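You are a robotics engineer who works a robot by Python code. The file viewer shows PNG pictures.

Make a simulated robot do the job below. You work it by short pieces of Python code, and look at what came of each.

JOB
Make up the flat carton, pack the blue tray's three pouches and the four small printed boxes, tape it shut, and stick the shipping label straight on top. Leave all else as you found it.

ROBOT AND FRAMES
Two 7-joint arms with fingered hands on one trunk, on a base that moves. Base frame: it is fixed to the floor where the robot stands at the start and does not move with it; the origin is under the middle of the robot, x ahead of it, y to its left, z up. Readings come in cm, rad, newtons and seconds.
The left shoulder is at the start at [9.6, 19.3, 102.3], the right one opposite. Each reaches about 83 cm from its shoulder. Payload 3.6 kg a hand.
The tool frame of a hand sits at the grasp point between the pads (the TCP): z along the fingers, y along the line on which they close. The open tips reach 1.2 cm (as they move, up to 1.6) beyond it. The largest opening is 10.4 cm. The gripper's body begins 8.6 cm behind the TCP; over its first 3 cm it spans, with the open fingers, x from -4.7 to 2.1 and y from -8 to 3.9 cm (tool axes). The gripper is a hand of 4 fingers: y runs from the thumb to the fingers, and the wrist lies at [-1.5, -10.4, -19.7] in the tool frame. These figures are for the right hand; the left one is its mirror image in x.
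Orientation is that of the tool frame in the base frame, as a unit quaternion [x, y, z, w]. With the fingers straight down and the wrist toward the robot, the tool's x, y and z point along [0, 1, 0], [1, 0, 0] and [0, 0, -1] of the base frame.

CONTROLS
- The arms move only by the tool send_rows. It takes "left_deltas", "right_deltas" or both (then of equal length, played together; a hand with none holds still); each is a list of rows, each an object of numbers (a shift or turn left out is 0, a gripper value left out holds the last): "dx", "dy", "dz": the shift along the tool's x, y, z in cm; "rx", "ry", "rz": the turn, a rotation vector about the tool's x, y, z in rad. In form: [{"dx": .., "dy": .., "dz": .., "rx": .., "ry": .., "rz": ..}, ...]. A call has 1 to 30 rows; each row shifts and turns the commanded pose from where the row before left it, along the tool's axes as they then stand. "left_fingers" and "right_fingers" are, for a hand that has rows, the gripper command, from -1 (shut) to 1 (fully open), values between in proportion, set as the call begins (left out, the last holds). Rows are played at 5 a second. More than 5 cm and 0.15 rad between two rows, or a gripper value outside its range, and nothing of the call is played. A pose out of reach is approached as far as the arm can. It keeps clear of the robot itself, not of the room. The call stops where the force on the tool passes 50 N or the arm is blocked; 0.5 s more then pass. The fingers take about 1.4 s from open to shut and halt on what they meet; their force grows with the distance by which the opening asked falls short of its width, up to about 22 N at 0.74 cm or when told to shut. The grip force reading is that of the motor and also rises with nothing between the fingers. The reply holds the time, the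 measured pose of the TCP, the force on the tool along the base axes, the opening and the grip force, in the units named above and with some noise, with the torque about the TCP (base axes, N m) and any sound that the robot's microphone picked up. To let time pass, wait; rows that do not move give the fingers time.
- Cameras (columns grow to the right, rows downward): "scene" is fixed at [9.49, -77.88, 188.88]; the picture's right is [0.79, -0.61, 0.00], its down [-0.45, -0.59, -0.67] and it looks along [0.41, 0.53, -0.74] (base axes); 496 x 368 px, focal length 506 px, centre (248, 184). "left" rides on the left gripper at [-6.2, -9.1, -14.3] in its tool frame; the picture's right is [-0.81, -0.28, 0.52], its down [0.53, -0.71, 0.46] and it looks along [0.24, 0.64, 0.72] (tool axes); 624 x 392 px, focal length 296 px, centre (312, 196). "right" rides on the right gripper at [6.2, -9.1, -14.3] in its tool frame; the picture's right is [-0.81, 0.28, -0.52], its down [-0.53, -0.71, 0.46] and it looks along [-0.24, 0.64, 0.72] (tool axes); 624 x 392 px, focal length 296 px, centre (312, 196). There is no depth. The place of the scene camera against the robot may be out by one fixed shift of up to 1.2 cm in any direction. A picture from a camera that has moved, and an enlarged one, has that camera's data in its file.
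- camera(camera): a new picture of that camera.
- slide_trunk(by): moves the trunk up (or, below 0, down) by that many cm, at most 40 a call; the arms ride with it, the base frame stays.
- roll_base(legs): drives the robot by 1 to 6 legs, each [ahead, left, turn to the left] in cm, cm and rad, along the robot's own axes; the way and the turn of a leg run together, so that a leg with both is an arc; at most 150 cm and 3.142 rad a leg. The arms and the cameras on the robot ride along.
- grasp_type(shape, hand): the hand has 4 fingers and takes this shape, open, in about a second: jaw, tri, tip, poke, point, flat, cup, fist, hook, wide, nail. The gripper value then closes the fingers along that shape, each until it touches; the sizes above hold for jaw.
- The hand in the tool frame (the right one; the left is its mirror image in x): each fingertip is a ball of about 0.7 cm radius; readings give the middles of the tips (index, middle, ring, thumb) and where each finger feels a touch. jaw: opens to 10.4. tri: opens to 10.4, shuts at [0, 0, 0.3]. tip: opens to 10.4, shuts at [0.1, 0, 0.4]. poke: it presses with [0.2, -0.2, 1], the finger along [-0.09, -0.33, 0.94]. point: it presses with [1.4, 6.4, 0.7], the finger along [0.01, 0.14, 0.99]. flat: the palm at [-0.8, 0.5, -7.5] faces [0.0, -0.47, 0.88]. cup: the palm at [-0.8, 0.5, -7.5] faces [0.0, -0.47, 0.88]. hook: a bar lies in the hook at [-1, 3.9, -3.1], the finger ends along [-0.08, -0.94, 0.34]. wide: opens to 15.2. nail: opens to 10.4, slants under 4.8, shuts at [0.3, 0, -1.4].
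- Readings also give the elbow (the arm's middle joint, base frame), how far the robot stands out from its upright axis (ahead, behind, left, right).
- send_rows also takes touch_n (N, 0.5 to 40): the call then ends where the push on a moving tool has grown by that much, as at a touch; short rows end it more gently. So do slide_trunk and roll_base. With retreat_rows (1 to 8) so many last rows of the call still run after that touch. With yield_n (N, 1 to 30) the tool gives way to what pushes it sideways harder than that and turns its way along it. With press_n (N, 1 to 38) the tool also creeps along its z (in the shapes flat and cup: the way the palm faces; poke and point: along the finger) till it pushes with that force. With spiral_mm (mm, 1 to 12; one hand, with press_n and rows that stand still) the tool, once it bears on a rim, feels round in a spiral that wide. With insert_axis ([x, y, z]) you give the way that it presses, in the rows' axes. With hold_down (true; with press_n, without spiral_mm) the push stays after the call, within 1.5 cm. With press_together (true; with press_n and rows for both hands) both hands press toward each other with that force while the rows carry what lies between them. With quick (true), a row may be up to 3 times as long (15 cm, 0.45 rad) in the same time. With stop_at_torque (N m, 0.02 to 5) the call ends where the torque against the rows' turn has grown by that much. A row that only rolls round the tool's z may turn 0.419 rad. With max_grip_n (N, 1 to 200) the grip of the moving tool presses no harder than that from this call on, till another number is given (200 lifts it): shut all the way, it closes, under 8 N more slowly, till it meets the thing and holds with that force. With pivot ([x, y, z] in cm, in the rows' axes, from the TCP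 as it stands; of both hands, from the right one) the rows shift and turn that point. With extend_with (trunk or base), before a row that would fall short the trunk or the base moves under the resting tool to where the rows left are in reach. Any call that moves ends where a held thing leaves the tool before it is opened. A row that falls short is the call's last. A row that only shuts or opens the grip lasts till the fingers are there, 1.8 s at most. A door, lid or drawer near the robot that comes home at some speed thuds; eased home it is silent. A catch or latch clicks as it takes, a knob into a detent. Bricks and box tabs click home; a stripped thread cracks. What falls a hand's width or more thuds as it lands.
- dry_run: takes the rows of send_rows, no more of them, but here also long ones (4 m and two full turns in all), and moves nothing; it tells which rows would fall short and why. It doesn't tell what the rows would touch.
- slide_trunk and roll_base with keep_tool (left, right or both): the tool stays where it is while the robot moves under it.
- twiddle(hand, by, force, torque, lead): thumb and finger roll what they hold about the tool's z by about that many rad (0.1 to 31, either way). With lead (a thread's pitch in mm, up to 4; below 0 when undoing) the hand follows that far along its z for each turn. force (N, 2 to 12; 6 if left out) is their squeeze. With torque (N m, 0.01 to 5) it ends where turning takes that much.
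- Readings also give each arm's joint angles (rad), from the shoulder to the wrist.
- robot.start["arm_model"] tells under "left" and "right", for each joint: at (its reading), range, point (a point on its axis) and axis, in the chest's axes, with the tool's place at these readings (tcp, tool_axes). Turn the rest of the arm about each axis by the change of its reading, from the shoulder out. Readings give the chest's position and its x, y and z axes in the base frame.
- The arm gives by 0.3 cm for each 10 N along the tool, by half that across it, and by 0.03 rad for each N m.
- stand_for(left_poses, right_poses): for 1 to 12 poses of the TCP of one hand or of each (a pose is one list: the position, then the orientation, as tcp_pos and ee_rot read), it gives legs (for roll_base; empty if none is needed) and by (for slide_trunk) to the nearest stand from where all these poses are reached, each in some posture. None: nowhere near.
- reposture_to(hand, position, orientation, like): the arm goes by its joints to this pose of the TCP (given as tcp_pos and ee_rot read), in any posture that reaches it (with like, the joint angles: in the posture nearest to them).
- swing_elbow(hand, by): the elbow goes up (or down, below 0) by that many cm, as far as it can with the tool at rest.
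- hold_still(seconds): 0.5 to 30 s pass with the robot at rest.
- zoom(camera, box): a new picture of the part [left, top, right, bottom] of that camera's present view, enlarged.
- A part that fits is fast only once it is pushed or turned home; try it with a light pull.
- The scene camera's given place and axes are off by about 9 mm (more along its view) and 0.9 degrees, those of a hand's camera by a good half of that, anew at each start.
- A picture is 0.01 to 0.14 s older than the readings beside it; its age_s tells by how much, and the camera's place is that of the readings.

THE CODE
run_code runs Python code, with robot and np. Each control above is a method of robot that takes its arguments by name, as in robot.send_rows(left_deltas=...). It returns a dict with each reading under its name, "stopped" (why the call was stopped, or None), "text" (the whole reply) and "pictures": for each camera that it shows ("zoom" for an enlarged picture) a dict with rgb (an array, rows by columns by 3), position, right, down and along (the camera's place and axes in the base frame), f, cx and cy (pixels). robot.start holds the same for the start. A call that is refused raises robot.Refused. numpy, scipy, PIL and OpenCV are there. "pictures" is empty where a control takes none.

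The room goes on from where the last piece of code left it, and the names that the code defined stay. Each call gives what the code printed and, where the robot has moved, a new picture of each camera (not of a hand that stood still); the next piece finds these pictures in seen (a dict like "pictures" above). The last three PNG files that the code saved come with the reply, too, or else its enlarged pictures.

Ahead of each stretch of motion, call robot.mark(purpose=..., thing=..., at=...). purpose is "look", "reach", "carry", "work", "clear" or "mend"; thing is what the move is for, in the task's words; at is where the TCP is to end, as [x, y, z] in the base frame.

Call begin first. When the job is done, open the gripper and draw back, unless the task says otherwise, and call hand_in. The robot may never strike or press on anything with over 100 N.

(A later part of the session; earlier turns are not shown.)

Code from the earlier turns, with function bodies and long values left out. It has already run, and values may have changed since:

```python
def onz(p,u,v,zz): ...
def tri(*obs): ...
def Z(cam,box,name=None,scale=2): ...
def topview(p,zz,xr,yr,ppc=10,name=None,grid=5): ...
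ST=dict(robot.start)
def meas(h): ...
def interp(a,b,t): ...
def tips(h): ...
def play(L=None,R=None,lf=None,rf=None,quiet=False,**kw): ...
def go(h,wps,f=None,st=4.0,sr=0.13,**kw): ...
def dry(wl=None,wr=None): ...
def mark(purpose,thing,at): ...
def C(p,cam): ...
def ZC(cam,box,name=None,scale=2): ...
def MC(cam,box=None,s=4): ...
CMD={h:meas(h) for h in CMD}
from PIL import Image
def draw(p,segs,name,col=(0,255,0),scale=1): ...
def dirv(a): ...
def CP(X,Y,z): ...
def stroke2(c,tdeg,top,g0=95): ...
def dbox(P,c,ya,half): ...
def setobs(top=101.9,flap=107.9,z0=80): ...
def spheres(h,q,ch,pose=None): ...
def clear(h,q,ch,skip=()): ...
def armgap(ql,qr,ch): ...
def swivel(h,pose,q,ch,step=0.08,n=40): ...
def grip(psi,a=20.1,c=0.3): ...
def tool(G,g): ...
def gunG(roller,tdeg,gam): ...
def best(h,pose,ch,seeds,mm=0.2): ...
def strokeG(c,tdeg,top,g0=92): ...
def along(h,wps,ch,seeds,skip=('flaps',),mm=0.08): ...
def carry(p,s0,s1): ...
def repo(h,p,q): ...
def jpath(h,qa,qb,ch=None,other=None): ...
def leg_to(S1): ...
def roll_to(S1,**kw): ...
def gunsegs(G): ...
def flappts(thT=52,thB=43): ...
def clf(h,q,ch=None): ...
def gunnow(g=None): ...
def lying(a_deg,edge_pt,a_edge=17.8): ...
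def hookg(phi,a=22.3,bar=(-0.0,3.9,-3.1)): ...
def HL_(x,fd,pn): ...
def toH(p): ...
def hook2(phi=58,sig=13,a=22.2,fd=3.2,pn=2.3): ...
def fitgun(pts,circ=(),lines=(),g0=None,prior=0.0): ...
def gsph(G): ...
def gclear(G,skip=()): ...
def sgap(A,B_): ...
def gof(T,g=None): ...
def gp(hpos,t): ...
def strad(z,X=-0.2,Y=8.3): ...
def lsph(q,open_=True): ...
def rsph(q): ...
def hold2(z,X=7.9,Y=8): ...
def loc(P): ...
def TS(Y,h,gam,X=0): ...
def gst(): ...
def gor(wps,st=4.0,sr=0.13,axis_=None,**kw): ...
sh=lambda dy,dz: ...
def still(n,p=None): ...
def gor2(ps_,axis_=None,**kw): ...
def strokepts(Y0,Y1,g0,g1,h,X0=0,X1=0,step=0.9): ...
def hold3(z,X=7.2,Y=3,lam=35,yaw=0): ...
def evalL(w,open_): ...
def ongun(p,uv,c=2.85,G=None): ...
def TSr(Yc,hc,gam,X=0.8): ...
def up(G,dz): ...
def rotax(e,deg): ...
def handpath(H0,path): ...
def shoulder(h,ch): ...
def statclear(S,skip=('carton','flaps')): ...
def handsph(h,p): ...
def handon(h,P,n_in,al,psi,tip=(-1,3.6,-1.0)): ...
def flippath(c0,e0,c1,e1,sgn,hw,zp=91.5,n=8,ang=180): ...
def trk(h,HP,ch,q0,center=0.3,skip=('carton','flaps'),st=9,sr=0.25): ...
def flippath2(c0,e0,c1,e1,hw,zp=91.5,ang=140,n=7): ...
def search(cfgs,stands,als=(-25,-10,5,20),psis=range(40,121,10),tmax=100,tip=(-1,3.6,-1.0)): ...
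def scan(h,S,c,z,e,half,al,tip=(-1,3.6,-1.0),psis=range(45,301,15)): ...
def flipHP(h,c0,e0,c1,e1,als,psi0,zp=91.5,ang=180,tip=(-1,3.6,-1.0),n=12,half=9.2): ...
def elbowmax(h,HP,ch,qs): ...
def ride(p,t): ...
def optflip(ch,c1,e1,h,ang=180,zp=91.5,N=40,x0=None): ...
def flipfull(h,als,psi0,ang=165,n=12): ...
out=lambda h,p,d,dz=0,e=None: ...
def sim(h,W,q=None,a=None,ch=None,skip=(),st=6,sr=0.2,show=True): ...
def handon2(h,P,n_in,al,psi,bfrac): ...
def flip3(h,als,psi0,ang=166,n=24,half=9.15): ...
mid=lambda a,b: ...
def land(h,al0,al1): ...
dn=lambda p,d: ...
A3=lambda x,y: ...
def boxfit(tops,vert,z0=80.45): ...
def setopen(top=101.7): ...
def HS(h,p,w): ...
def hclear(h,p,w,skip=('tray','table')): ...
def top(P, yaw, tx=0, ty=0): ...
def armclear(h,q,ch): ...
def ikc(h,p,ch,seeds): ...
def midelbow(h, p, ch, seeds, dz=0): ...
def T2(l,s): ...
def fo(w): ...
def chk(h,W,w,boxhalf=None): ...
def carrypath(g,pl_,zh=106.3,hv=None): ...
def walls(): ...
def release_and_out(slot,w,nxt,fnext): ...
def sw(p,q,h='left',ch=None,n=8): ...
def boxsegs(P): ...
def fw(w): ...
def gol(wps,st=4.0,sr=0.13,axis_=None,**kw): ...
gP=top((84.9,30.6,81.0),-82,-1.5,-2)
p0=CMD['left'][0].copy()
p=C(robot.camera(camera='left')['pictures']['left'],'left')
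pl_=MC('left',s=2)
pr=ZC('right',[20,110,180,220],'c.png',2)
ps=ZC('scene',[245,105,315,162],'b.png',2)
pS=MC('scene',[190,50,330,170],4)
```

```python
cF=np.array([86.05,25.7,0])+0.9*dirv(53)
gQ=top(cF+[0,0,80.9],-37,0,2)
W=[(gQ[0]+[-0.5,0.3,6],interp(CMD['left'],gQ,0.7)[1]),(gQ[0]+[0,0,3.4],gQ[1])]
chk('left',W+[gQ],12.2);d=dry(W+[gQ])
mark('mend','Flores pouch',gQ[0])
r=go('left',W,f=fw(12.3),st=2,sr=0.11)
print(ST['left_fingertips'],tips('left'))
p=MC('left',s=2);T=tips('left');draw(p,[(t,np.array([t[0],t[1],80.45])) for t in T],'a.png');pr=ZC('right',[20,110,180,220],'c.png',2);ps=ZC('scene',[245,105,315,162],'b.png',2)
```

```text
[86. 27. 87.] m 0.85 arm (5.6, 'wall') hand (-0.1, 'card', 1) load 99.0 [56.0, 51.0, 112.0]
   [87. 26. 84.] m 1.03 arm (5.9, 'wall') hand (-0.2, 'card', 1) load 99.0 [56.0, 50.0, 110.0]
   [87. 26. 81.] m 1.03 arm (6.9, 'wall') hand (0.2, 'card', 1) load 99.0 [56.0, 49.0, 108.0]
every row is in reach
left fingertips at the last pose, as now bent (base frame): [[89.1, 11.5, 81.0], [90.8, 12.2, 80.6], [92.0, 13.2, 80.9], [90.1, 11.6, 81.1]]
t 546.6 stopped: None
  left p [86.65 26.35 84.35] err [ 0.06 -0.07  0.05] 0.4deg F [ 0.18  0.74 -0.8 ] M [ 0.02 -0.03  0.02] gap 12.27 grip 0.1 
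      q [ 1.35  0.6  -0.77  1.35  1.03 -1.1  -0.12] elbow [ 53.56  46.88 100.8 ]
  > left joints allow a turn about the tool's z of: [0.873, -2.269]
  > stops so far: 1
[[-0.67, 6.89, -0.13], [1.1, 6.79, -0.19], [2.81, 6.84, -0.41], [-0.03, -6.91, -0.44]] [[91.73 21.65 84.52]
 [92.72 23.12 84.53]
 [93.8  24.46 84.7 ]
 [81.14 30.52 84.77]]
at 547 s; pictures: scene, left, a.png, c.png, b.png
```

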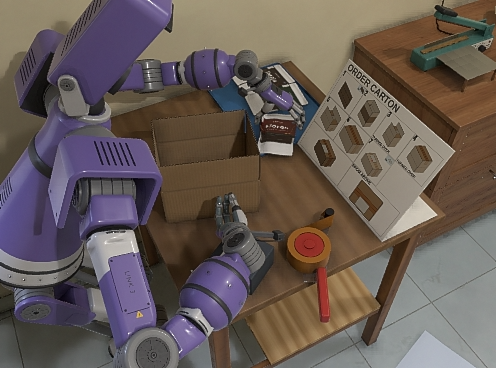

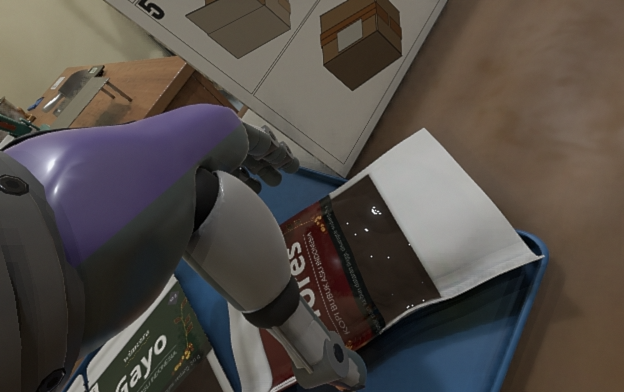

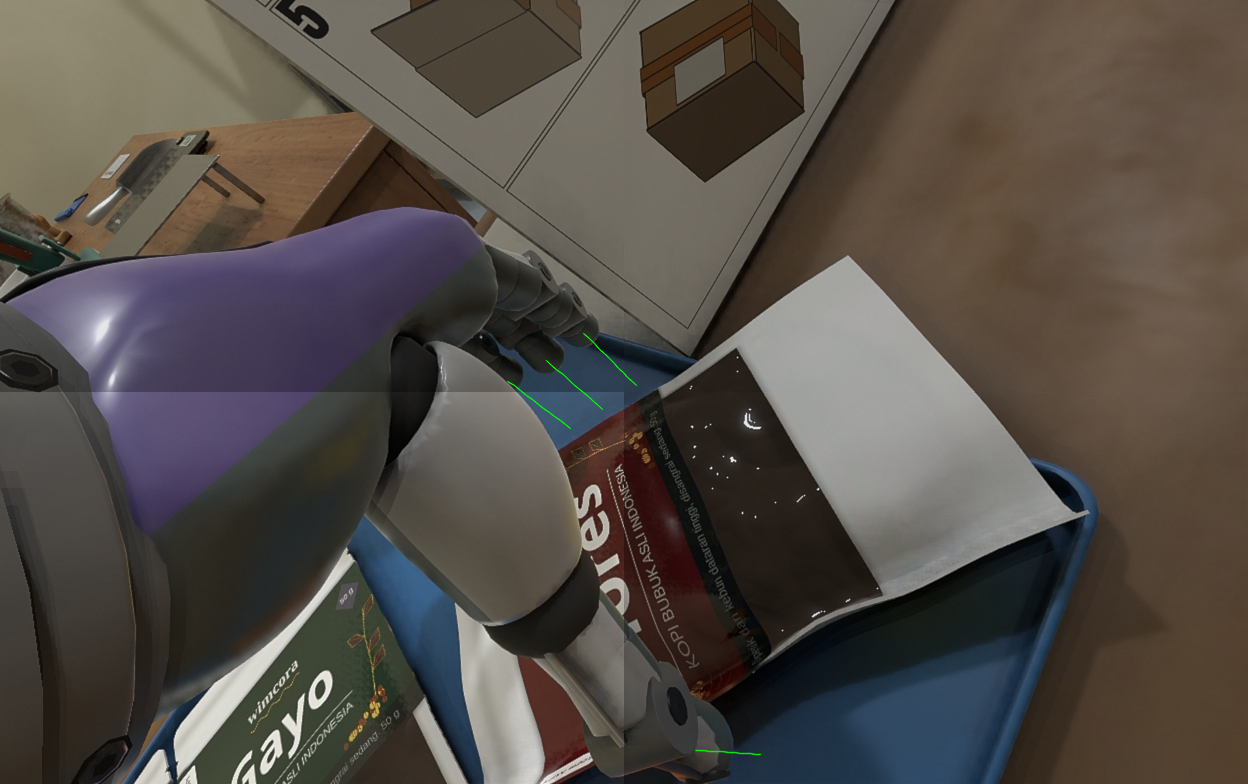

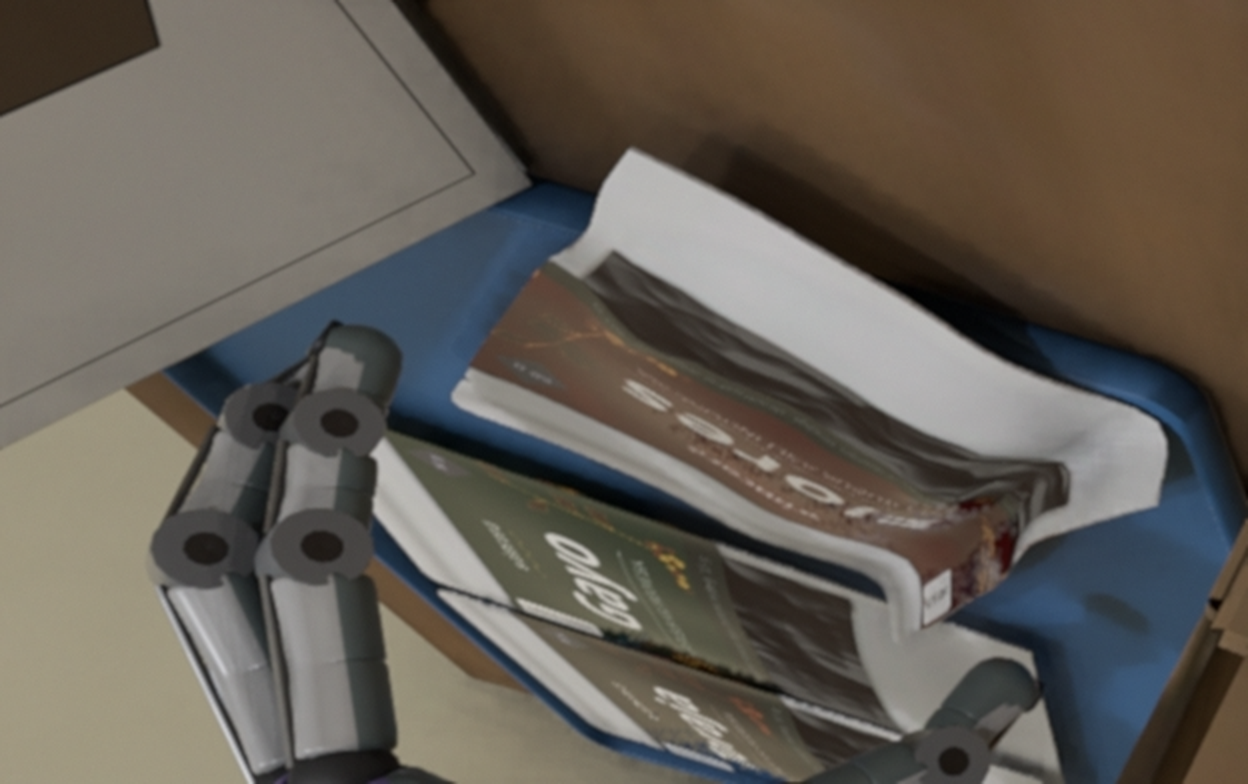

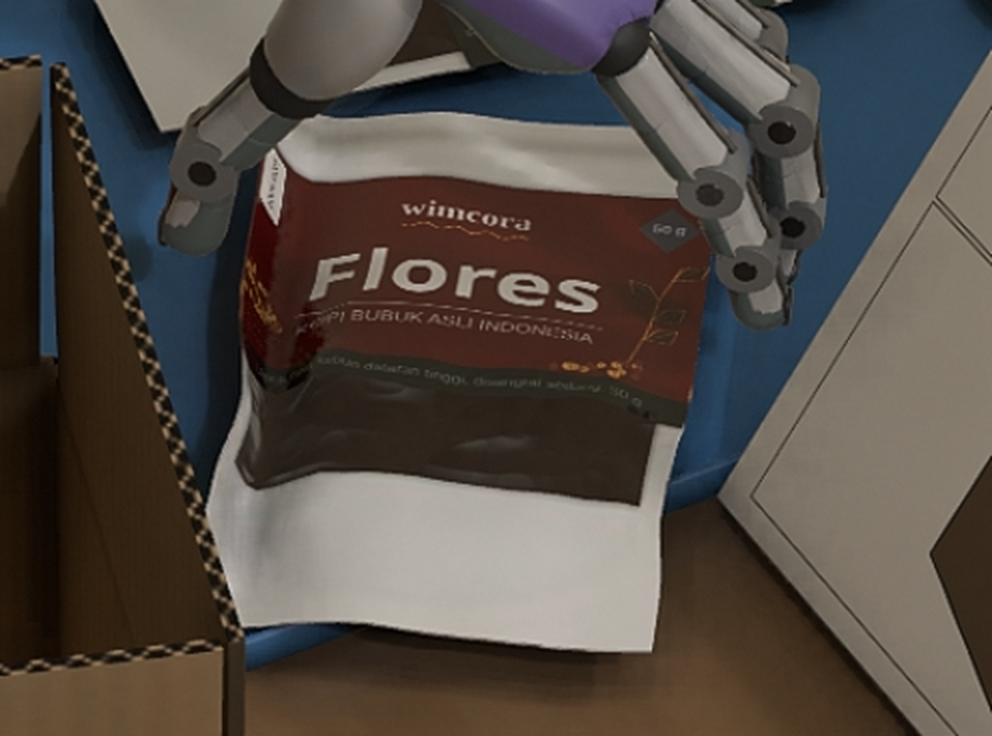

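```python
def gl(P): return (gQ[1].T@(P-gQ[0]))[:2].round(2),round(P[2],2)
for nm,o in dict(greenL=[(p,766,662),(pl_,783,533),(ps,243,385)],greenL2=[(p,748,677),(pl_,779,556),(ps,243,365)],winBL=[(p,882,595),(pl_,802,454),(ps,237,461)],greenR=[(p,658,389),(pr,550,262),(ps,684,428)],greenR2=[(p,640,400),(pr,538,274),(ps,688,405)],BL=[(p,1087,514),(pl_,848,335),(pr,1158,506)]).items():
    X,e=tri(*o);print(nm,X,gl(X),e)
print([gl(onz(p,*x,81.55)) for x in [(600,424),(562,450)]],[gl(onz(p,722,695,z)) for z in(81,81.5,82)])
for z in (81.5,82,82.5): print(z,[gl(onz(pl_,*x,z))[0] for x in [(778,580),(770,620),(755,680)]],[gl(onz(ps,*x,z))[0] for x in [(241,330),(240,290),(246,240)]])
```

```text
greenL [81.51 28.18 81.39] (array([-1.67, -5.12]), np.float64(81.39)) [0.24, 0.16, 0.28]
greenL2 [81.91 28.87 81.26] (array([-0.87, -5.22]), np.float64(81.26)) [0.12, 0.17, 0.27]
winBL [79.63 25.38 81.76] (array([-5.05, -4.93]), np.float64(81.76)) [0.07, 0.08, 0.1]
greenR [89.87 21.75 81.37] (array([-1.77,  5.43]), np.float64(81.37)) [0.05, 0.1, 0.09]
greenR2 [90.4  22.4  81.39] (array([-0.93,  5.46]), np.float64(81.39)) [0.06, 0.14, 0.11]
BL [76.2  21.9  82.91] (array([-9.92, -5.58]), np.float64(82.91)) [0.09, 0.15, 0.07]
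[(array([0.93, 5.29]), np.float64(81.55)), (array([2.84, 5.19]), np.float64(81.55))] [(array([ 0.24, -5.22]), np.float64(81.0)), (array([ 0.05, -5.34]), np.float64(81.5)), (array([-0.13, -5.45]), np.float64(82.0))]
81.5 [array([ 0.03, -5.39]), array([ 1.49, -5.56]), array([ 3.61, -5.69])] [array([-0.13, -5.6 ]), array([ 1.32, -5.83]), array([ 3.18, -5.93])]
82 [array([ 0.06, -5.61]), array([ 1.49, -5.77]), array([ 3.56, -5.9 ])] [array([-0.71, -5.53]), array([ 0.74, -5.76]), array([ 2.59, -5.86])]
82.5 [array([ 0.09, -5.83]), array([ 1.49, -5.99]), array([ 3.51, -6.11])] [array([-1.28, -5.46]), array([ 0.16, -5.69]), array([ 2.  , -5.79])]
at 547 s; pictures: none, as the robot has not moved
```

```python
r=go('left',[(gQ[0]+[0,0,1.0],gQ[1])],st=2.5,quiet=True)
r=go('left',[(gQ[0]+[0,0,-0.4],gQ[1])],st=0.7,touch_n=2)
print(tips('left'))
CMD['left']=(meas('left')[0],gQ[1]);p0=CMD['left'][0].copy()
r=play(L=[(p0+[0,0,z],gQ[1]) for z in(0.12,0.25,0.35,0.38,0.38,0.38)],lf=fw(9.0),max_grip_n=6,press_n=1.5)
CMD['left']=(meas('left')[0],gQ[1])
print(ST['left_fingertips'],tips('left'))
a=Z('left',[235,130,365,215],'a.png');b=Z('left',[290,290,420,375],'b.png');ps=ZC('scene',[245,105,315,162],'c.png',2)
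```

```text
t 548.7 stopped: stopped in row 2 (left hand): the force on the tool changed by as much as was asked; the commanded pose now lies on the row's line, as far along as the tool got
  left p [86.53 26.14 80.94] err [-0.06 -0.28  0.44] 0.4deg F [0.62 0.51 0.5 ] M [-0.02  0.02  0.02] gap 12.26 grip 0.1 
      q [ 1.3   0.58 -0.77  1.3   1.02 -1.03 -0.15] elbow [53.15 46.32 99.58]
  > left joints allow a turn about the tool's z of: [0.873, -2.269]
  > stops so far: 1
  > stopped in row 2 (left hand): the force on the tool changed by as much as was asked; the commanded pose now lies on the row's line, as far along as the tool got
[[91.62 21.44 81.11]
 [92.66 22.83 81.13]
 [93.69 24.25 81.29]
 [81.02 30.3  81.36]]
t 550.4 stopped: None
  left p [86.64 26.2  81.65] err [0.11 0.06 0.33] 0.4deg F [0.02 0.51 1.9 ] M [-0.   -0.11  0.01] gap 9.02 grip 3.6 
      q [ 1.31  0.58 -0.77  1.31  1.01 -1.04 -0.14] elbow [53.13 46.56 99.7 ]
  > left_mean force: [-0.28, 0.09, 2.82]
  > left_touch: [-, [1.49, 5.54, 1.21], -, -]
  > right_mean force: [0.25, -0.09, -0.19]
  > left joints allow a turn about the tool's z of: [0.873, -2.269]
  > stops so far: 1
[[-0.63, 4.68, 0.45], [1.14, 5.2, 0.44], [2.83, 4.85, 0.06], [0.01, -4.72, 0.45]] [[89.98 22.85 81.23]
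 [91.47 23.95 81.19]
 [92.22 25.51 81.52]
 [82.88 29.05 81.19]]
at 551 s; pictures: scene, left, a.png, b.png, c.png
```

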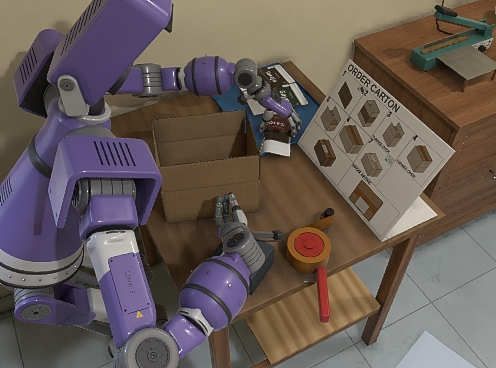

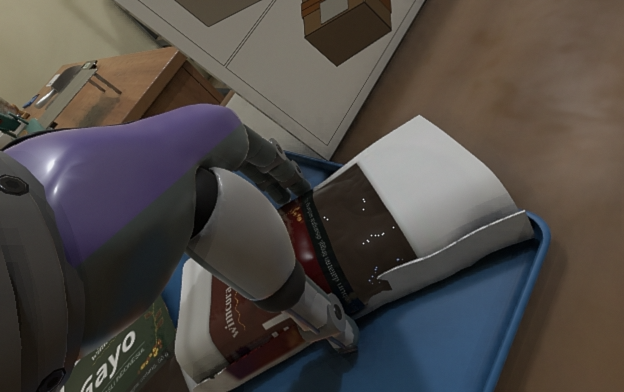

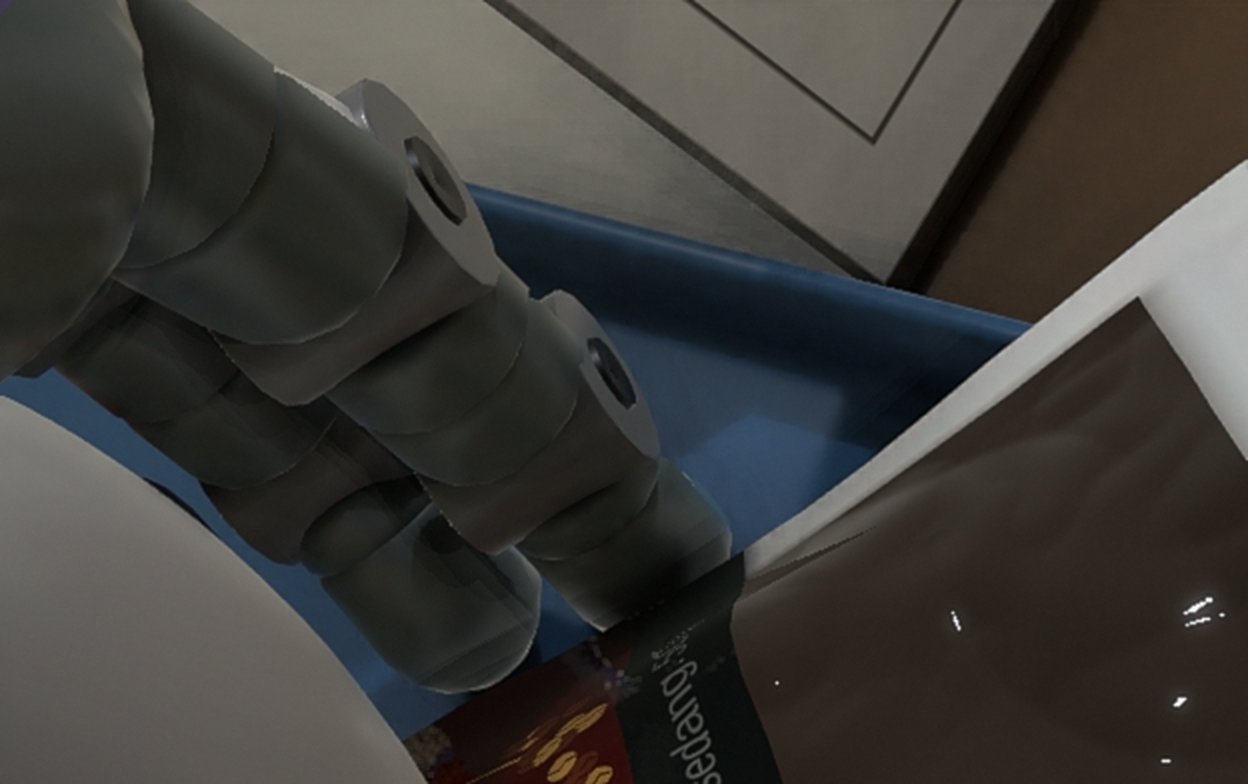

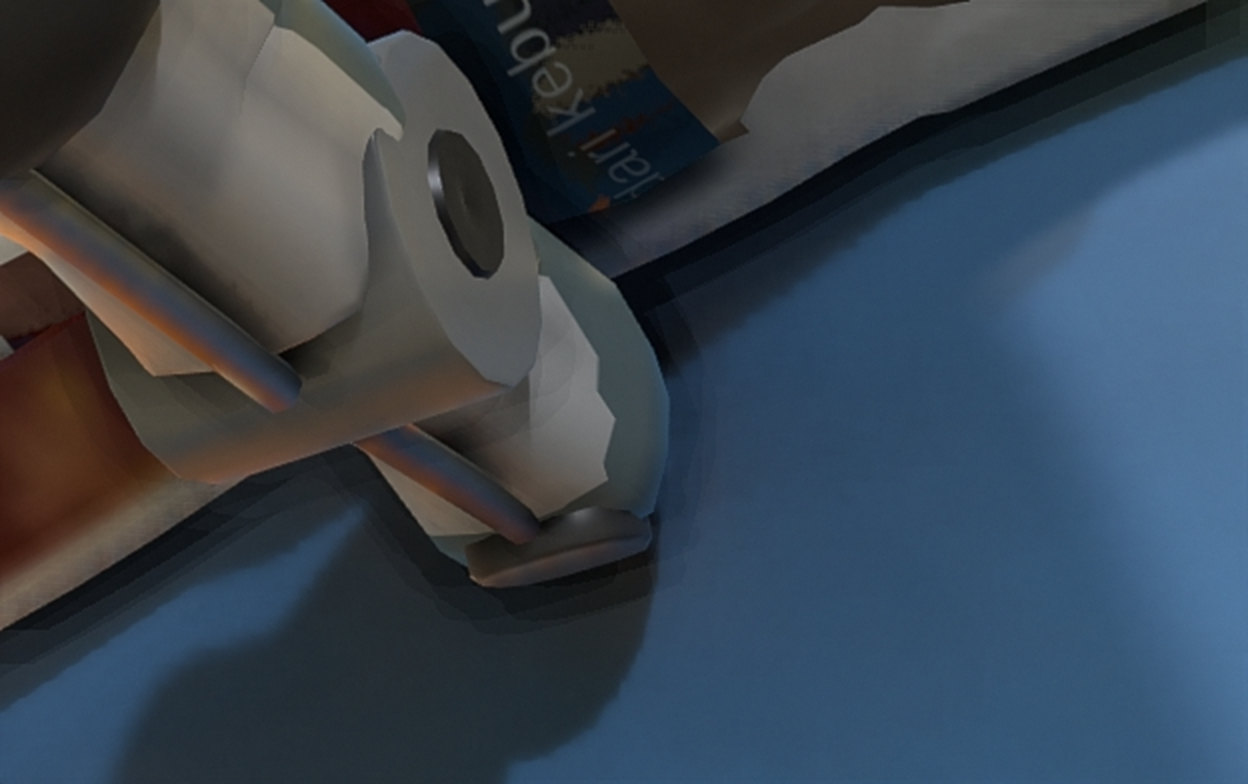

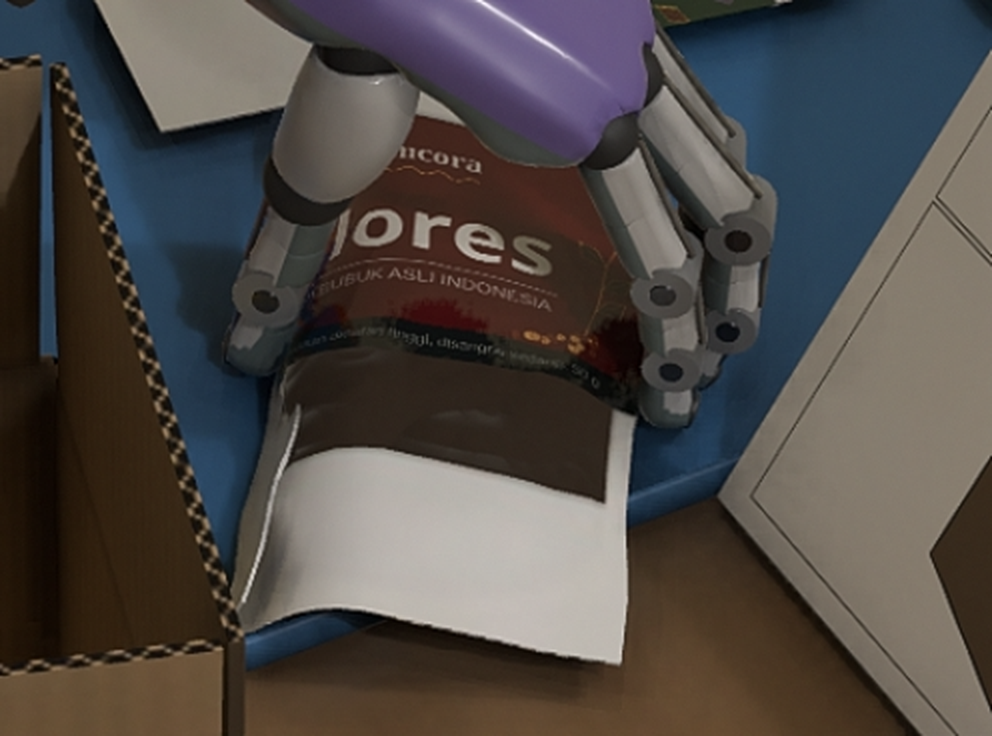

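```python
c=CMD['left']
r=play(L=[c]*7,lf=fw(4.2),max_grip_n=7.5,press_n=3)
CMD['left']=(meas('left')[0],gQ[1])
print(ST['left_fingertips'],tips('left'))
p=C(robot.camera(camera='left')['pictures']['left'],'left');Image.fromarray(p['rgb']).resize((1248,784),Image.LANCZOS).save('a.png');pr=ZC('right',[20,110,180,220],'b.png',2);ps=ZC('scene',[245,105,315,162],'c.png',2)
```

```text
t 553.1 stopped: None
  left p [86.64 26.21 81.66] err [-0.    0.01  0.01] 0.4deg F [ 1.24 -1.31  2.3 ] M [-0.04 -0.09 -0.03] gap 5.75 grip 7.7 
      q [ 1.31  0.58 -0.77  1.31  1.02 -1.04 -0.15] elbow [53.13 46.56 99.7 ]
  > left_mean force: [-0.23, 0.07, 3.01]
  > left_touch: [-, [1.52, 4.02, 1.24], -, -]
  > right_mean force: [0.04, 0.18, -0.12]
  > left joints allow a turn about the tool's z of: [0.873, -2.269]
  > stops so far: 1
[[-0.64, 3.37, 0.34], [1.11, 4.05, 0.34], [2.73, 3.61, -0.02], [0.0, -3.32, 0.29]] [[88.93 23.65 81.35]
 [90.53 24.63 81.3 ]
 [91.17 26.2  81.61]
 [83.99 28.21 81.36]]
at 554 s; pictures: scene, left, a.png, b.png, c.png
```

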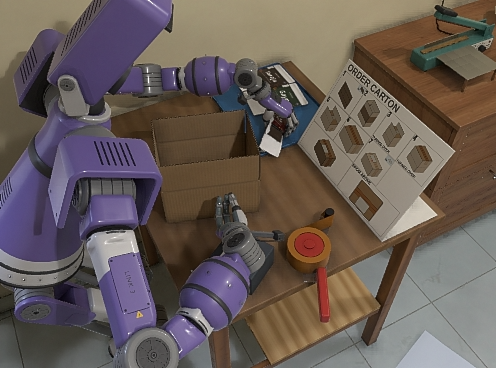

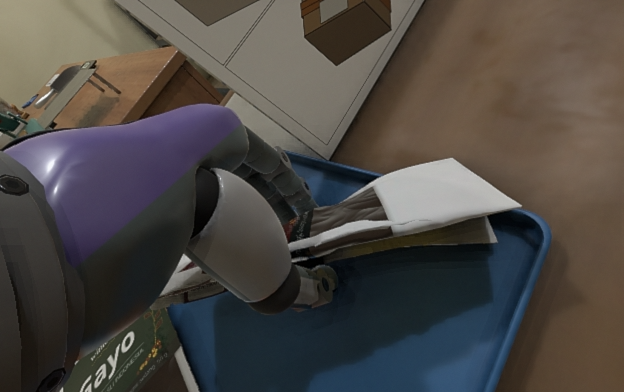

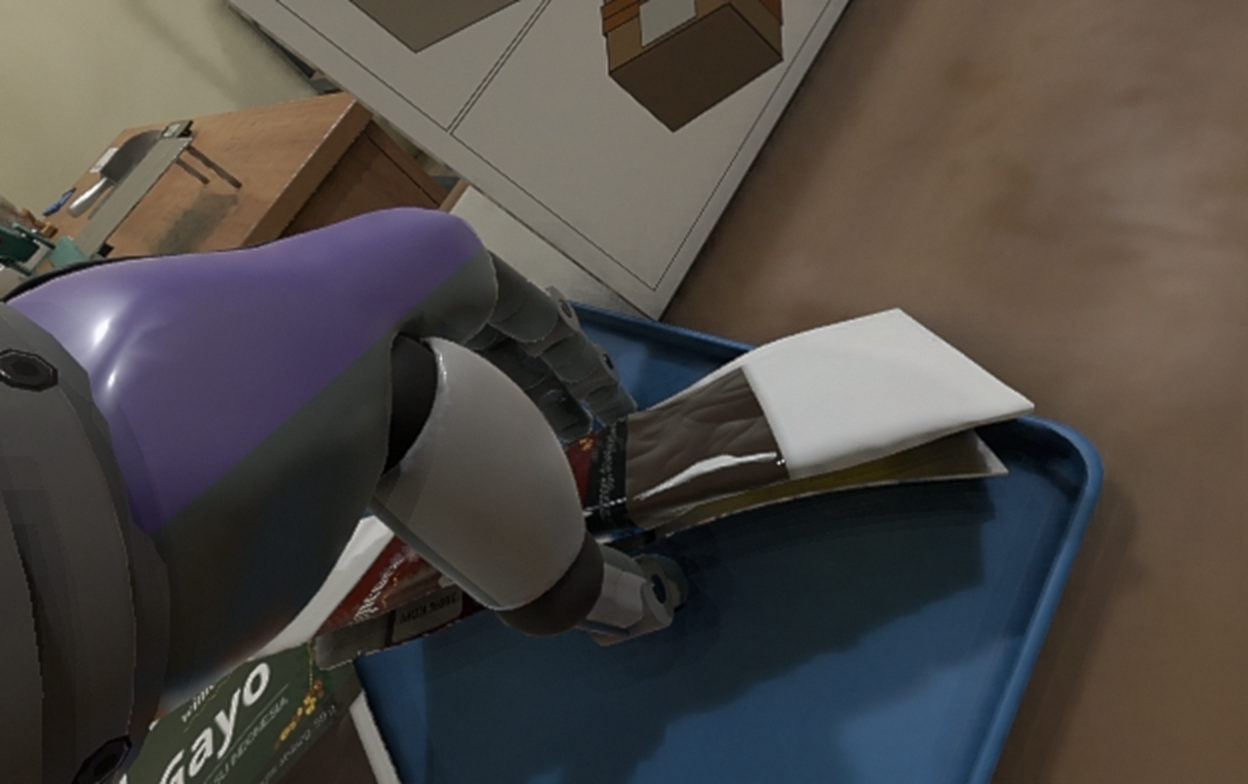

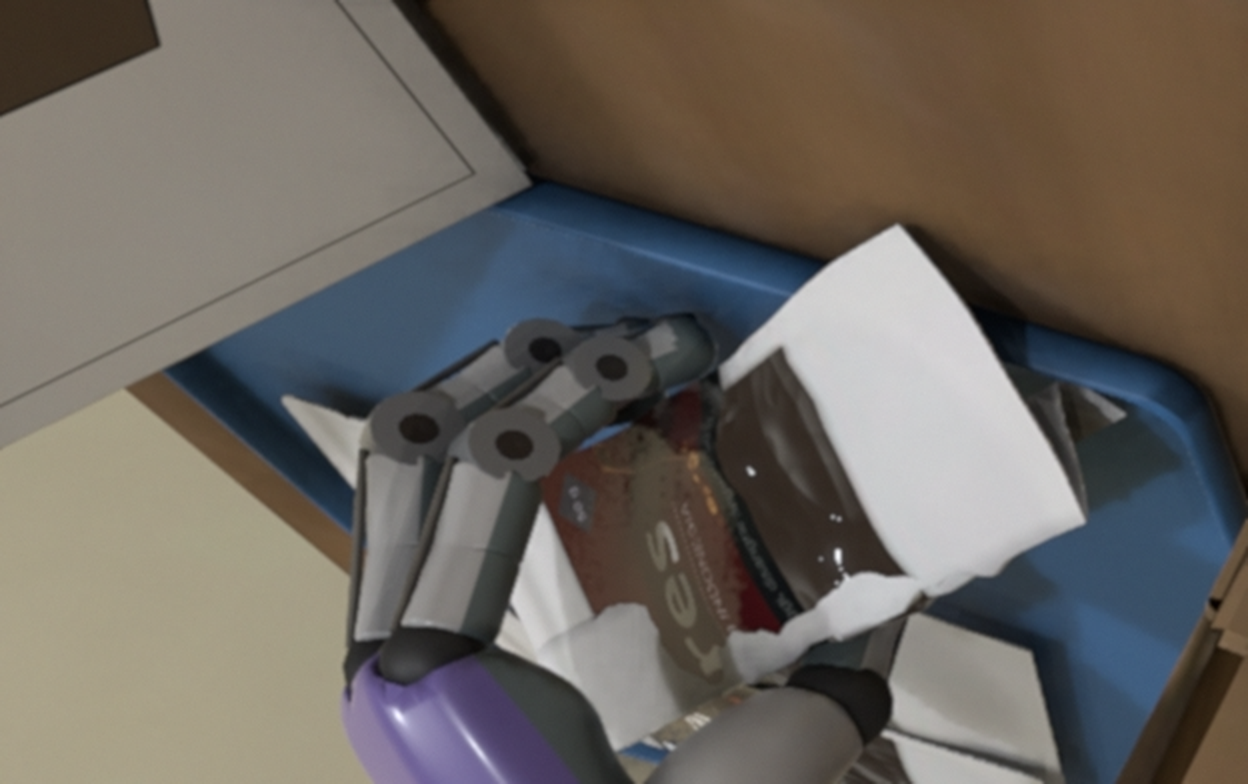

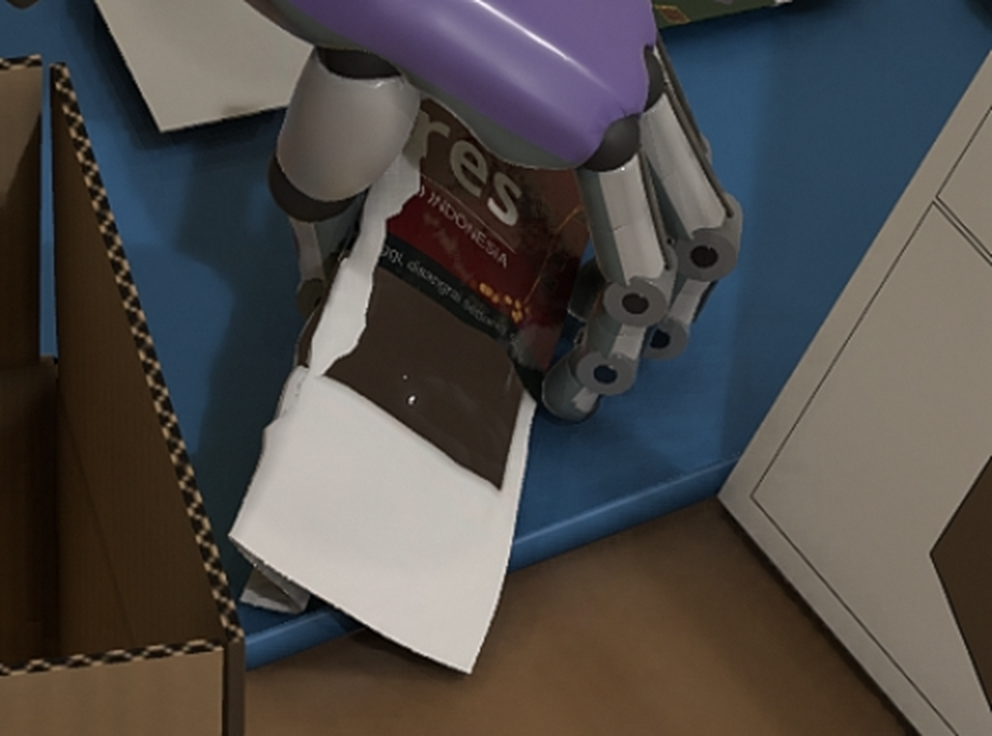

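```python
p0=CMD['left'][0].copy()
mark('carry','Flores pouch',CP(1,0,86.5))
r=play(L=[(p0+[0,0,z],gQ[1]) for z in [0.4,1.0,1.8,2.8,3.9,5.0]])
print(ST['left_fingertips'])
p=C(robot.camera(camera='left')['pictures']['left'],'left');Image.fromarray(p['rgb']).resize((1248,784),Image.LANCZOS).save('a.png');pr=ZC('right',[20,130,200,260],'b.png',2);ps=ZC('scene',[240,95,320,160],'c.png',2)
```

```text
t 555.5 stopped: None
  left p [86.54 26.22 86.56] err [-0.1   0.01 -0.1 ] 0.4deg F [-0.12  0.08 -1.4 ] M [-0.02 -0.   -0.01] gap 3.49 grip 0.5 
      q [ 1.37  0.61 -0.74  1.4   1.03 -1.15 -0.09] elbow [ 53.94  47.02 101.28]
  > left joints allow a turn about the tool's z of: [1.047, -2.443]
  > stops so far: 1
[[-0.72, 2.1, 0.36], [1.0, 2.55, 0.28], [2.72, 1.91, 0.0], [0.04, -2.54, 0.32]]
at 555 s; pictures: scene, left, a.png, b.png, c.png
```

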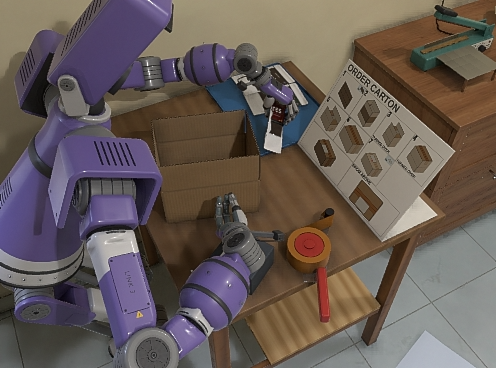

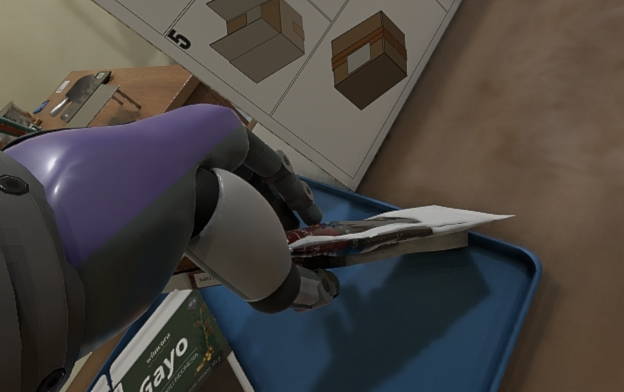

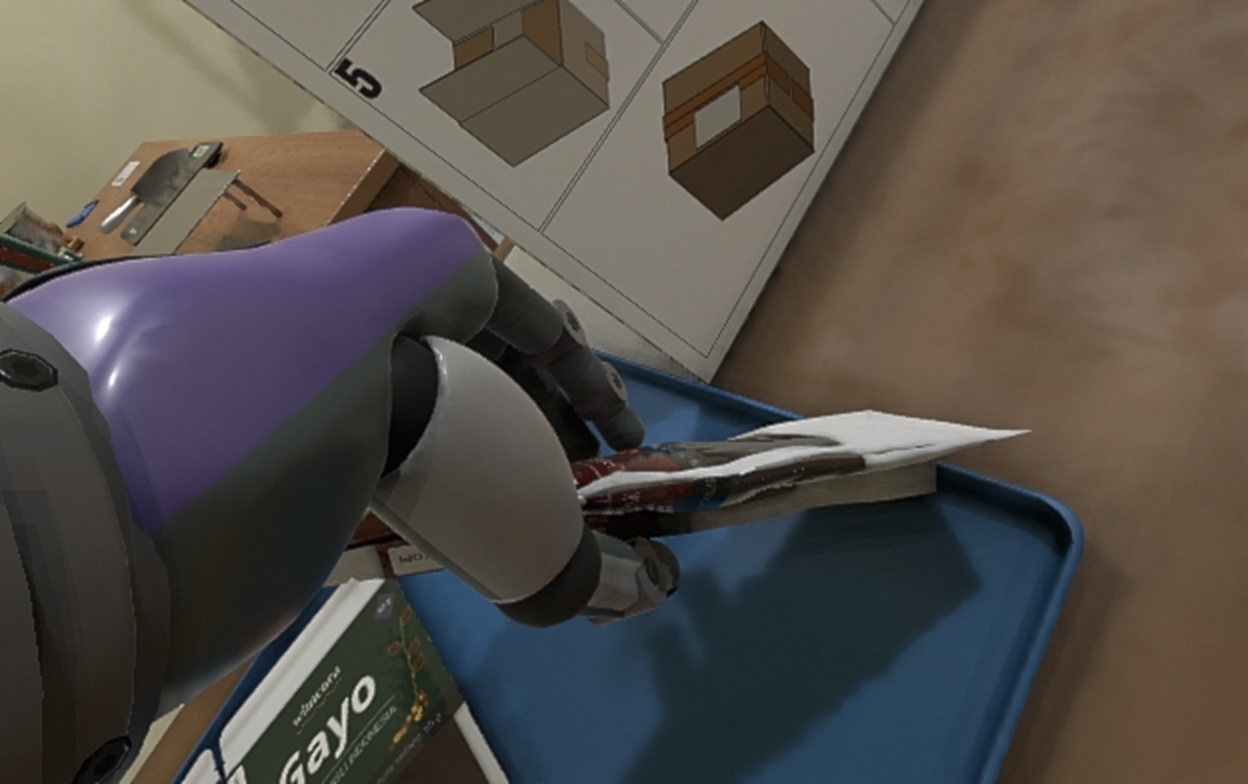

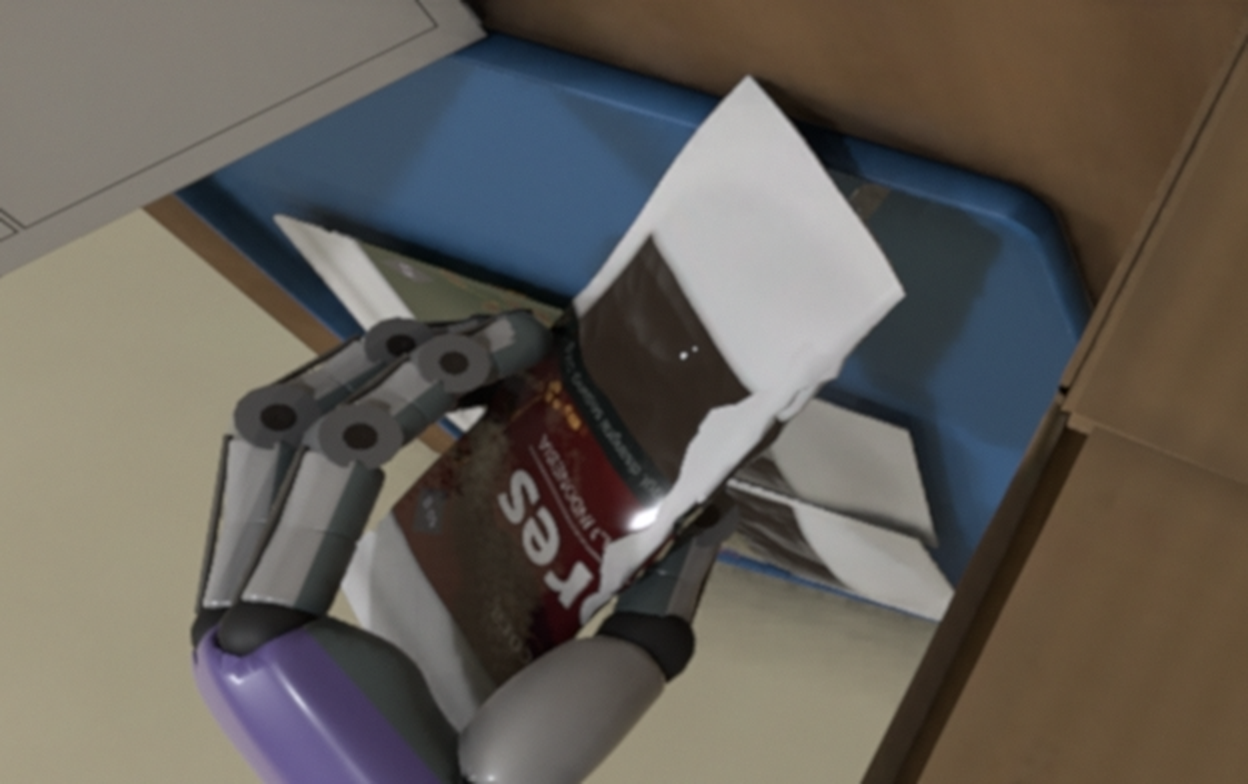

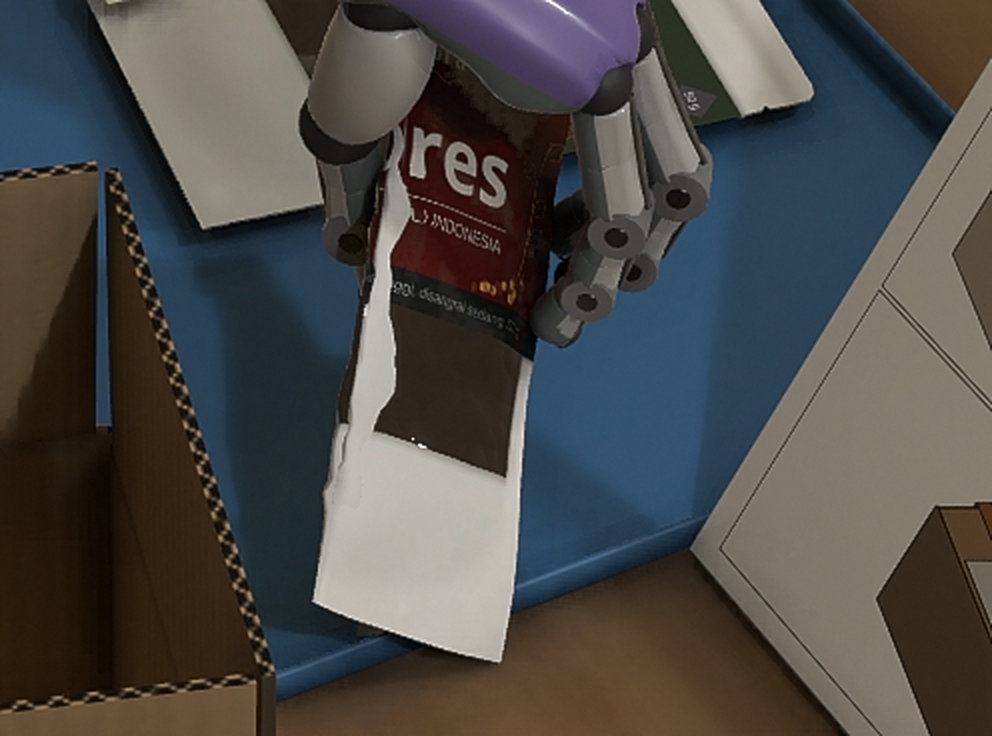

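```python
c=CMD['left']
r=play(L=[c],lf=-1,max_grip_n=9)
print(ST['left_fingertips'])
p=C(robot.camera(camera='left')['pictures']['left'],'left');Image.fromarray(p['rgb']).resize((1248,784),Image.LANCZOS).save('a.png');pr=ZC('right',[20,130,200,260],'b.png',2);ps=ZC('scene',[240,95,320,160],'c.png',2)
```

```text
t 556.4 stopped: None
  left p [86.54 26.22 86.55] err [-0.1   0.01 -0.11] 0.4deg F [-0.02  0.1  -0.6 ] M [-0.01 -0.03  0.03] gap 2.42 grip 9.2 
      q [ 1.37  0.61 -0.74  1.4   1.03 -1.15 -0.09] elbow [ 53.94  47.02 101.28]
  > left_mean force: [-0.14, -0.16, -0.44]
  > right_mean force: [0.05, 0.04, -0.21]
  > left joints allow a turn about the tool's z of: [1.047, -2.443]
  > stops so far: 1
[[-0.63, 1.2, 0.25], [1.05, 2.06, 0.35], [2.84, 1.61, 0.07], [-0.07, -1.16, 0.0]]
at 557 s; pictures: scene, left, a.png, b.png, c.png
```

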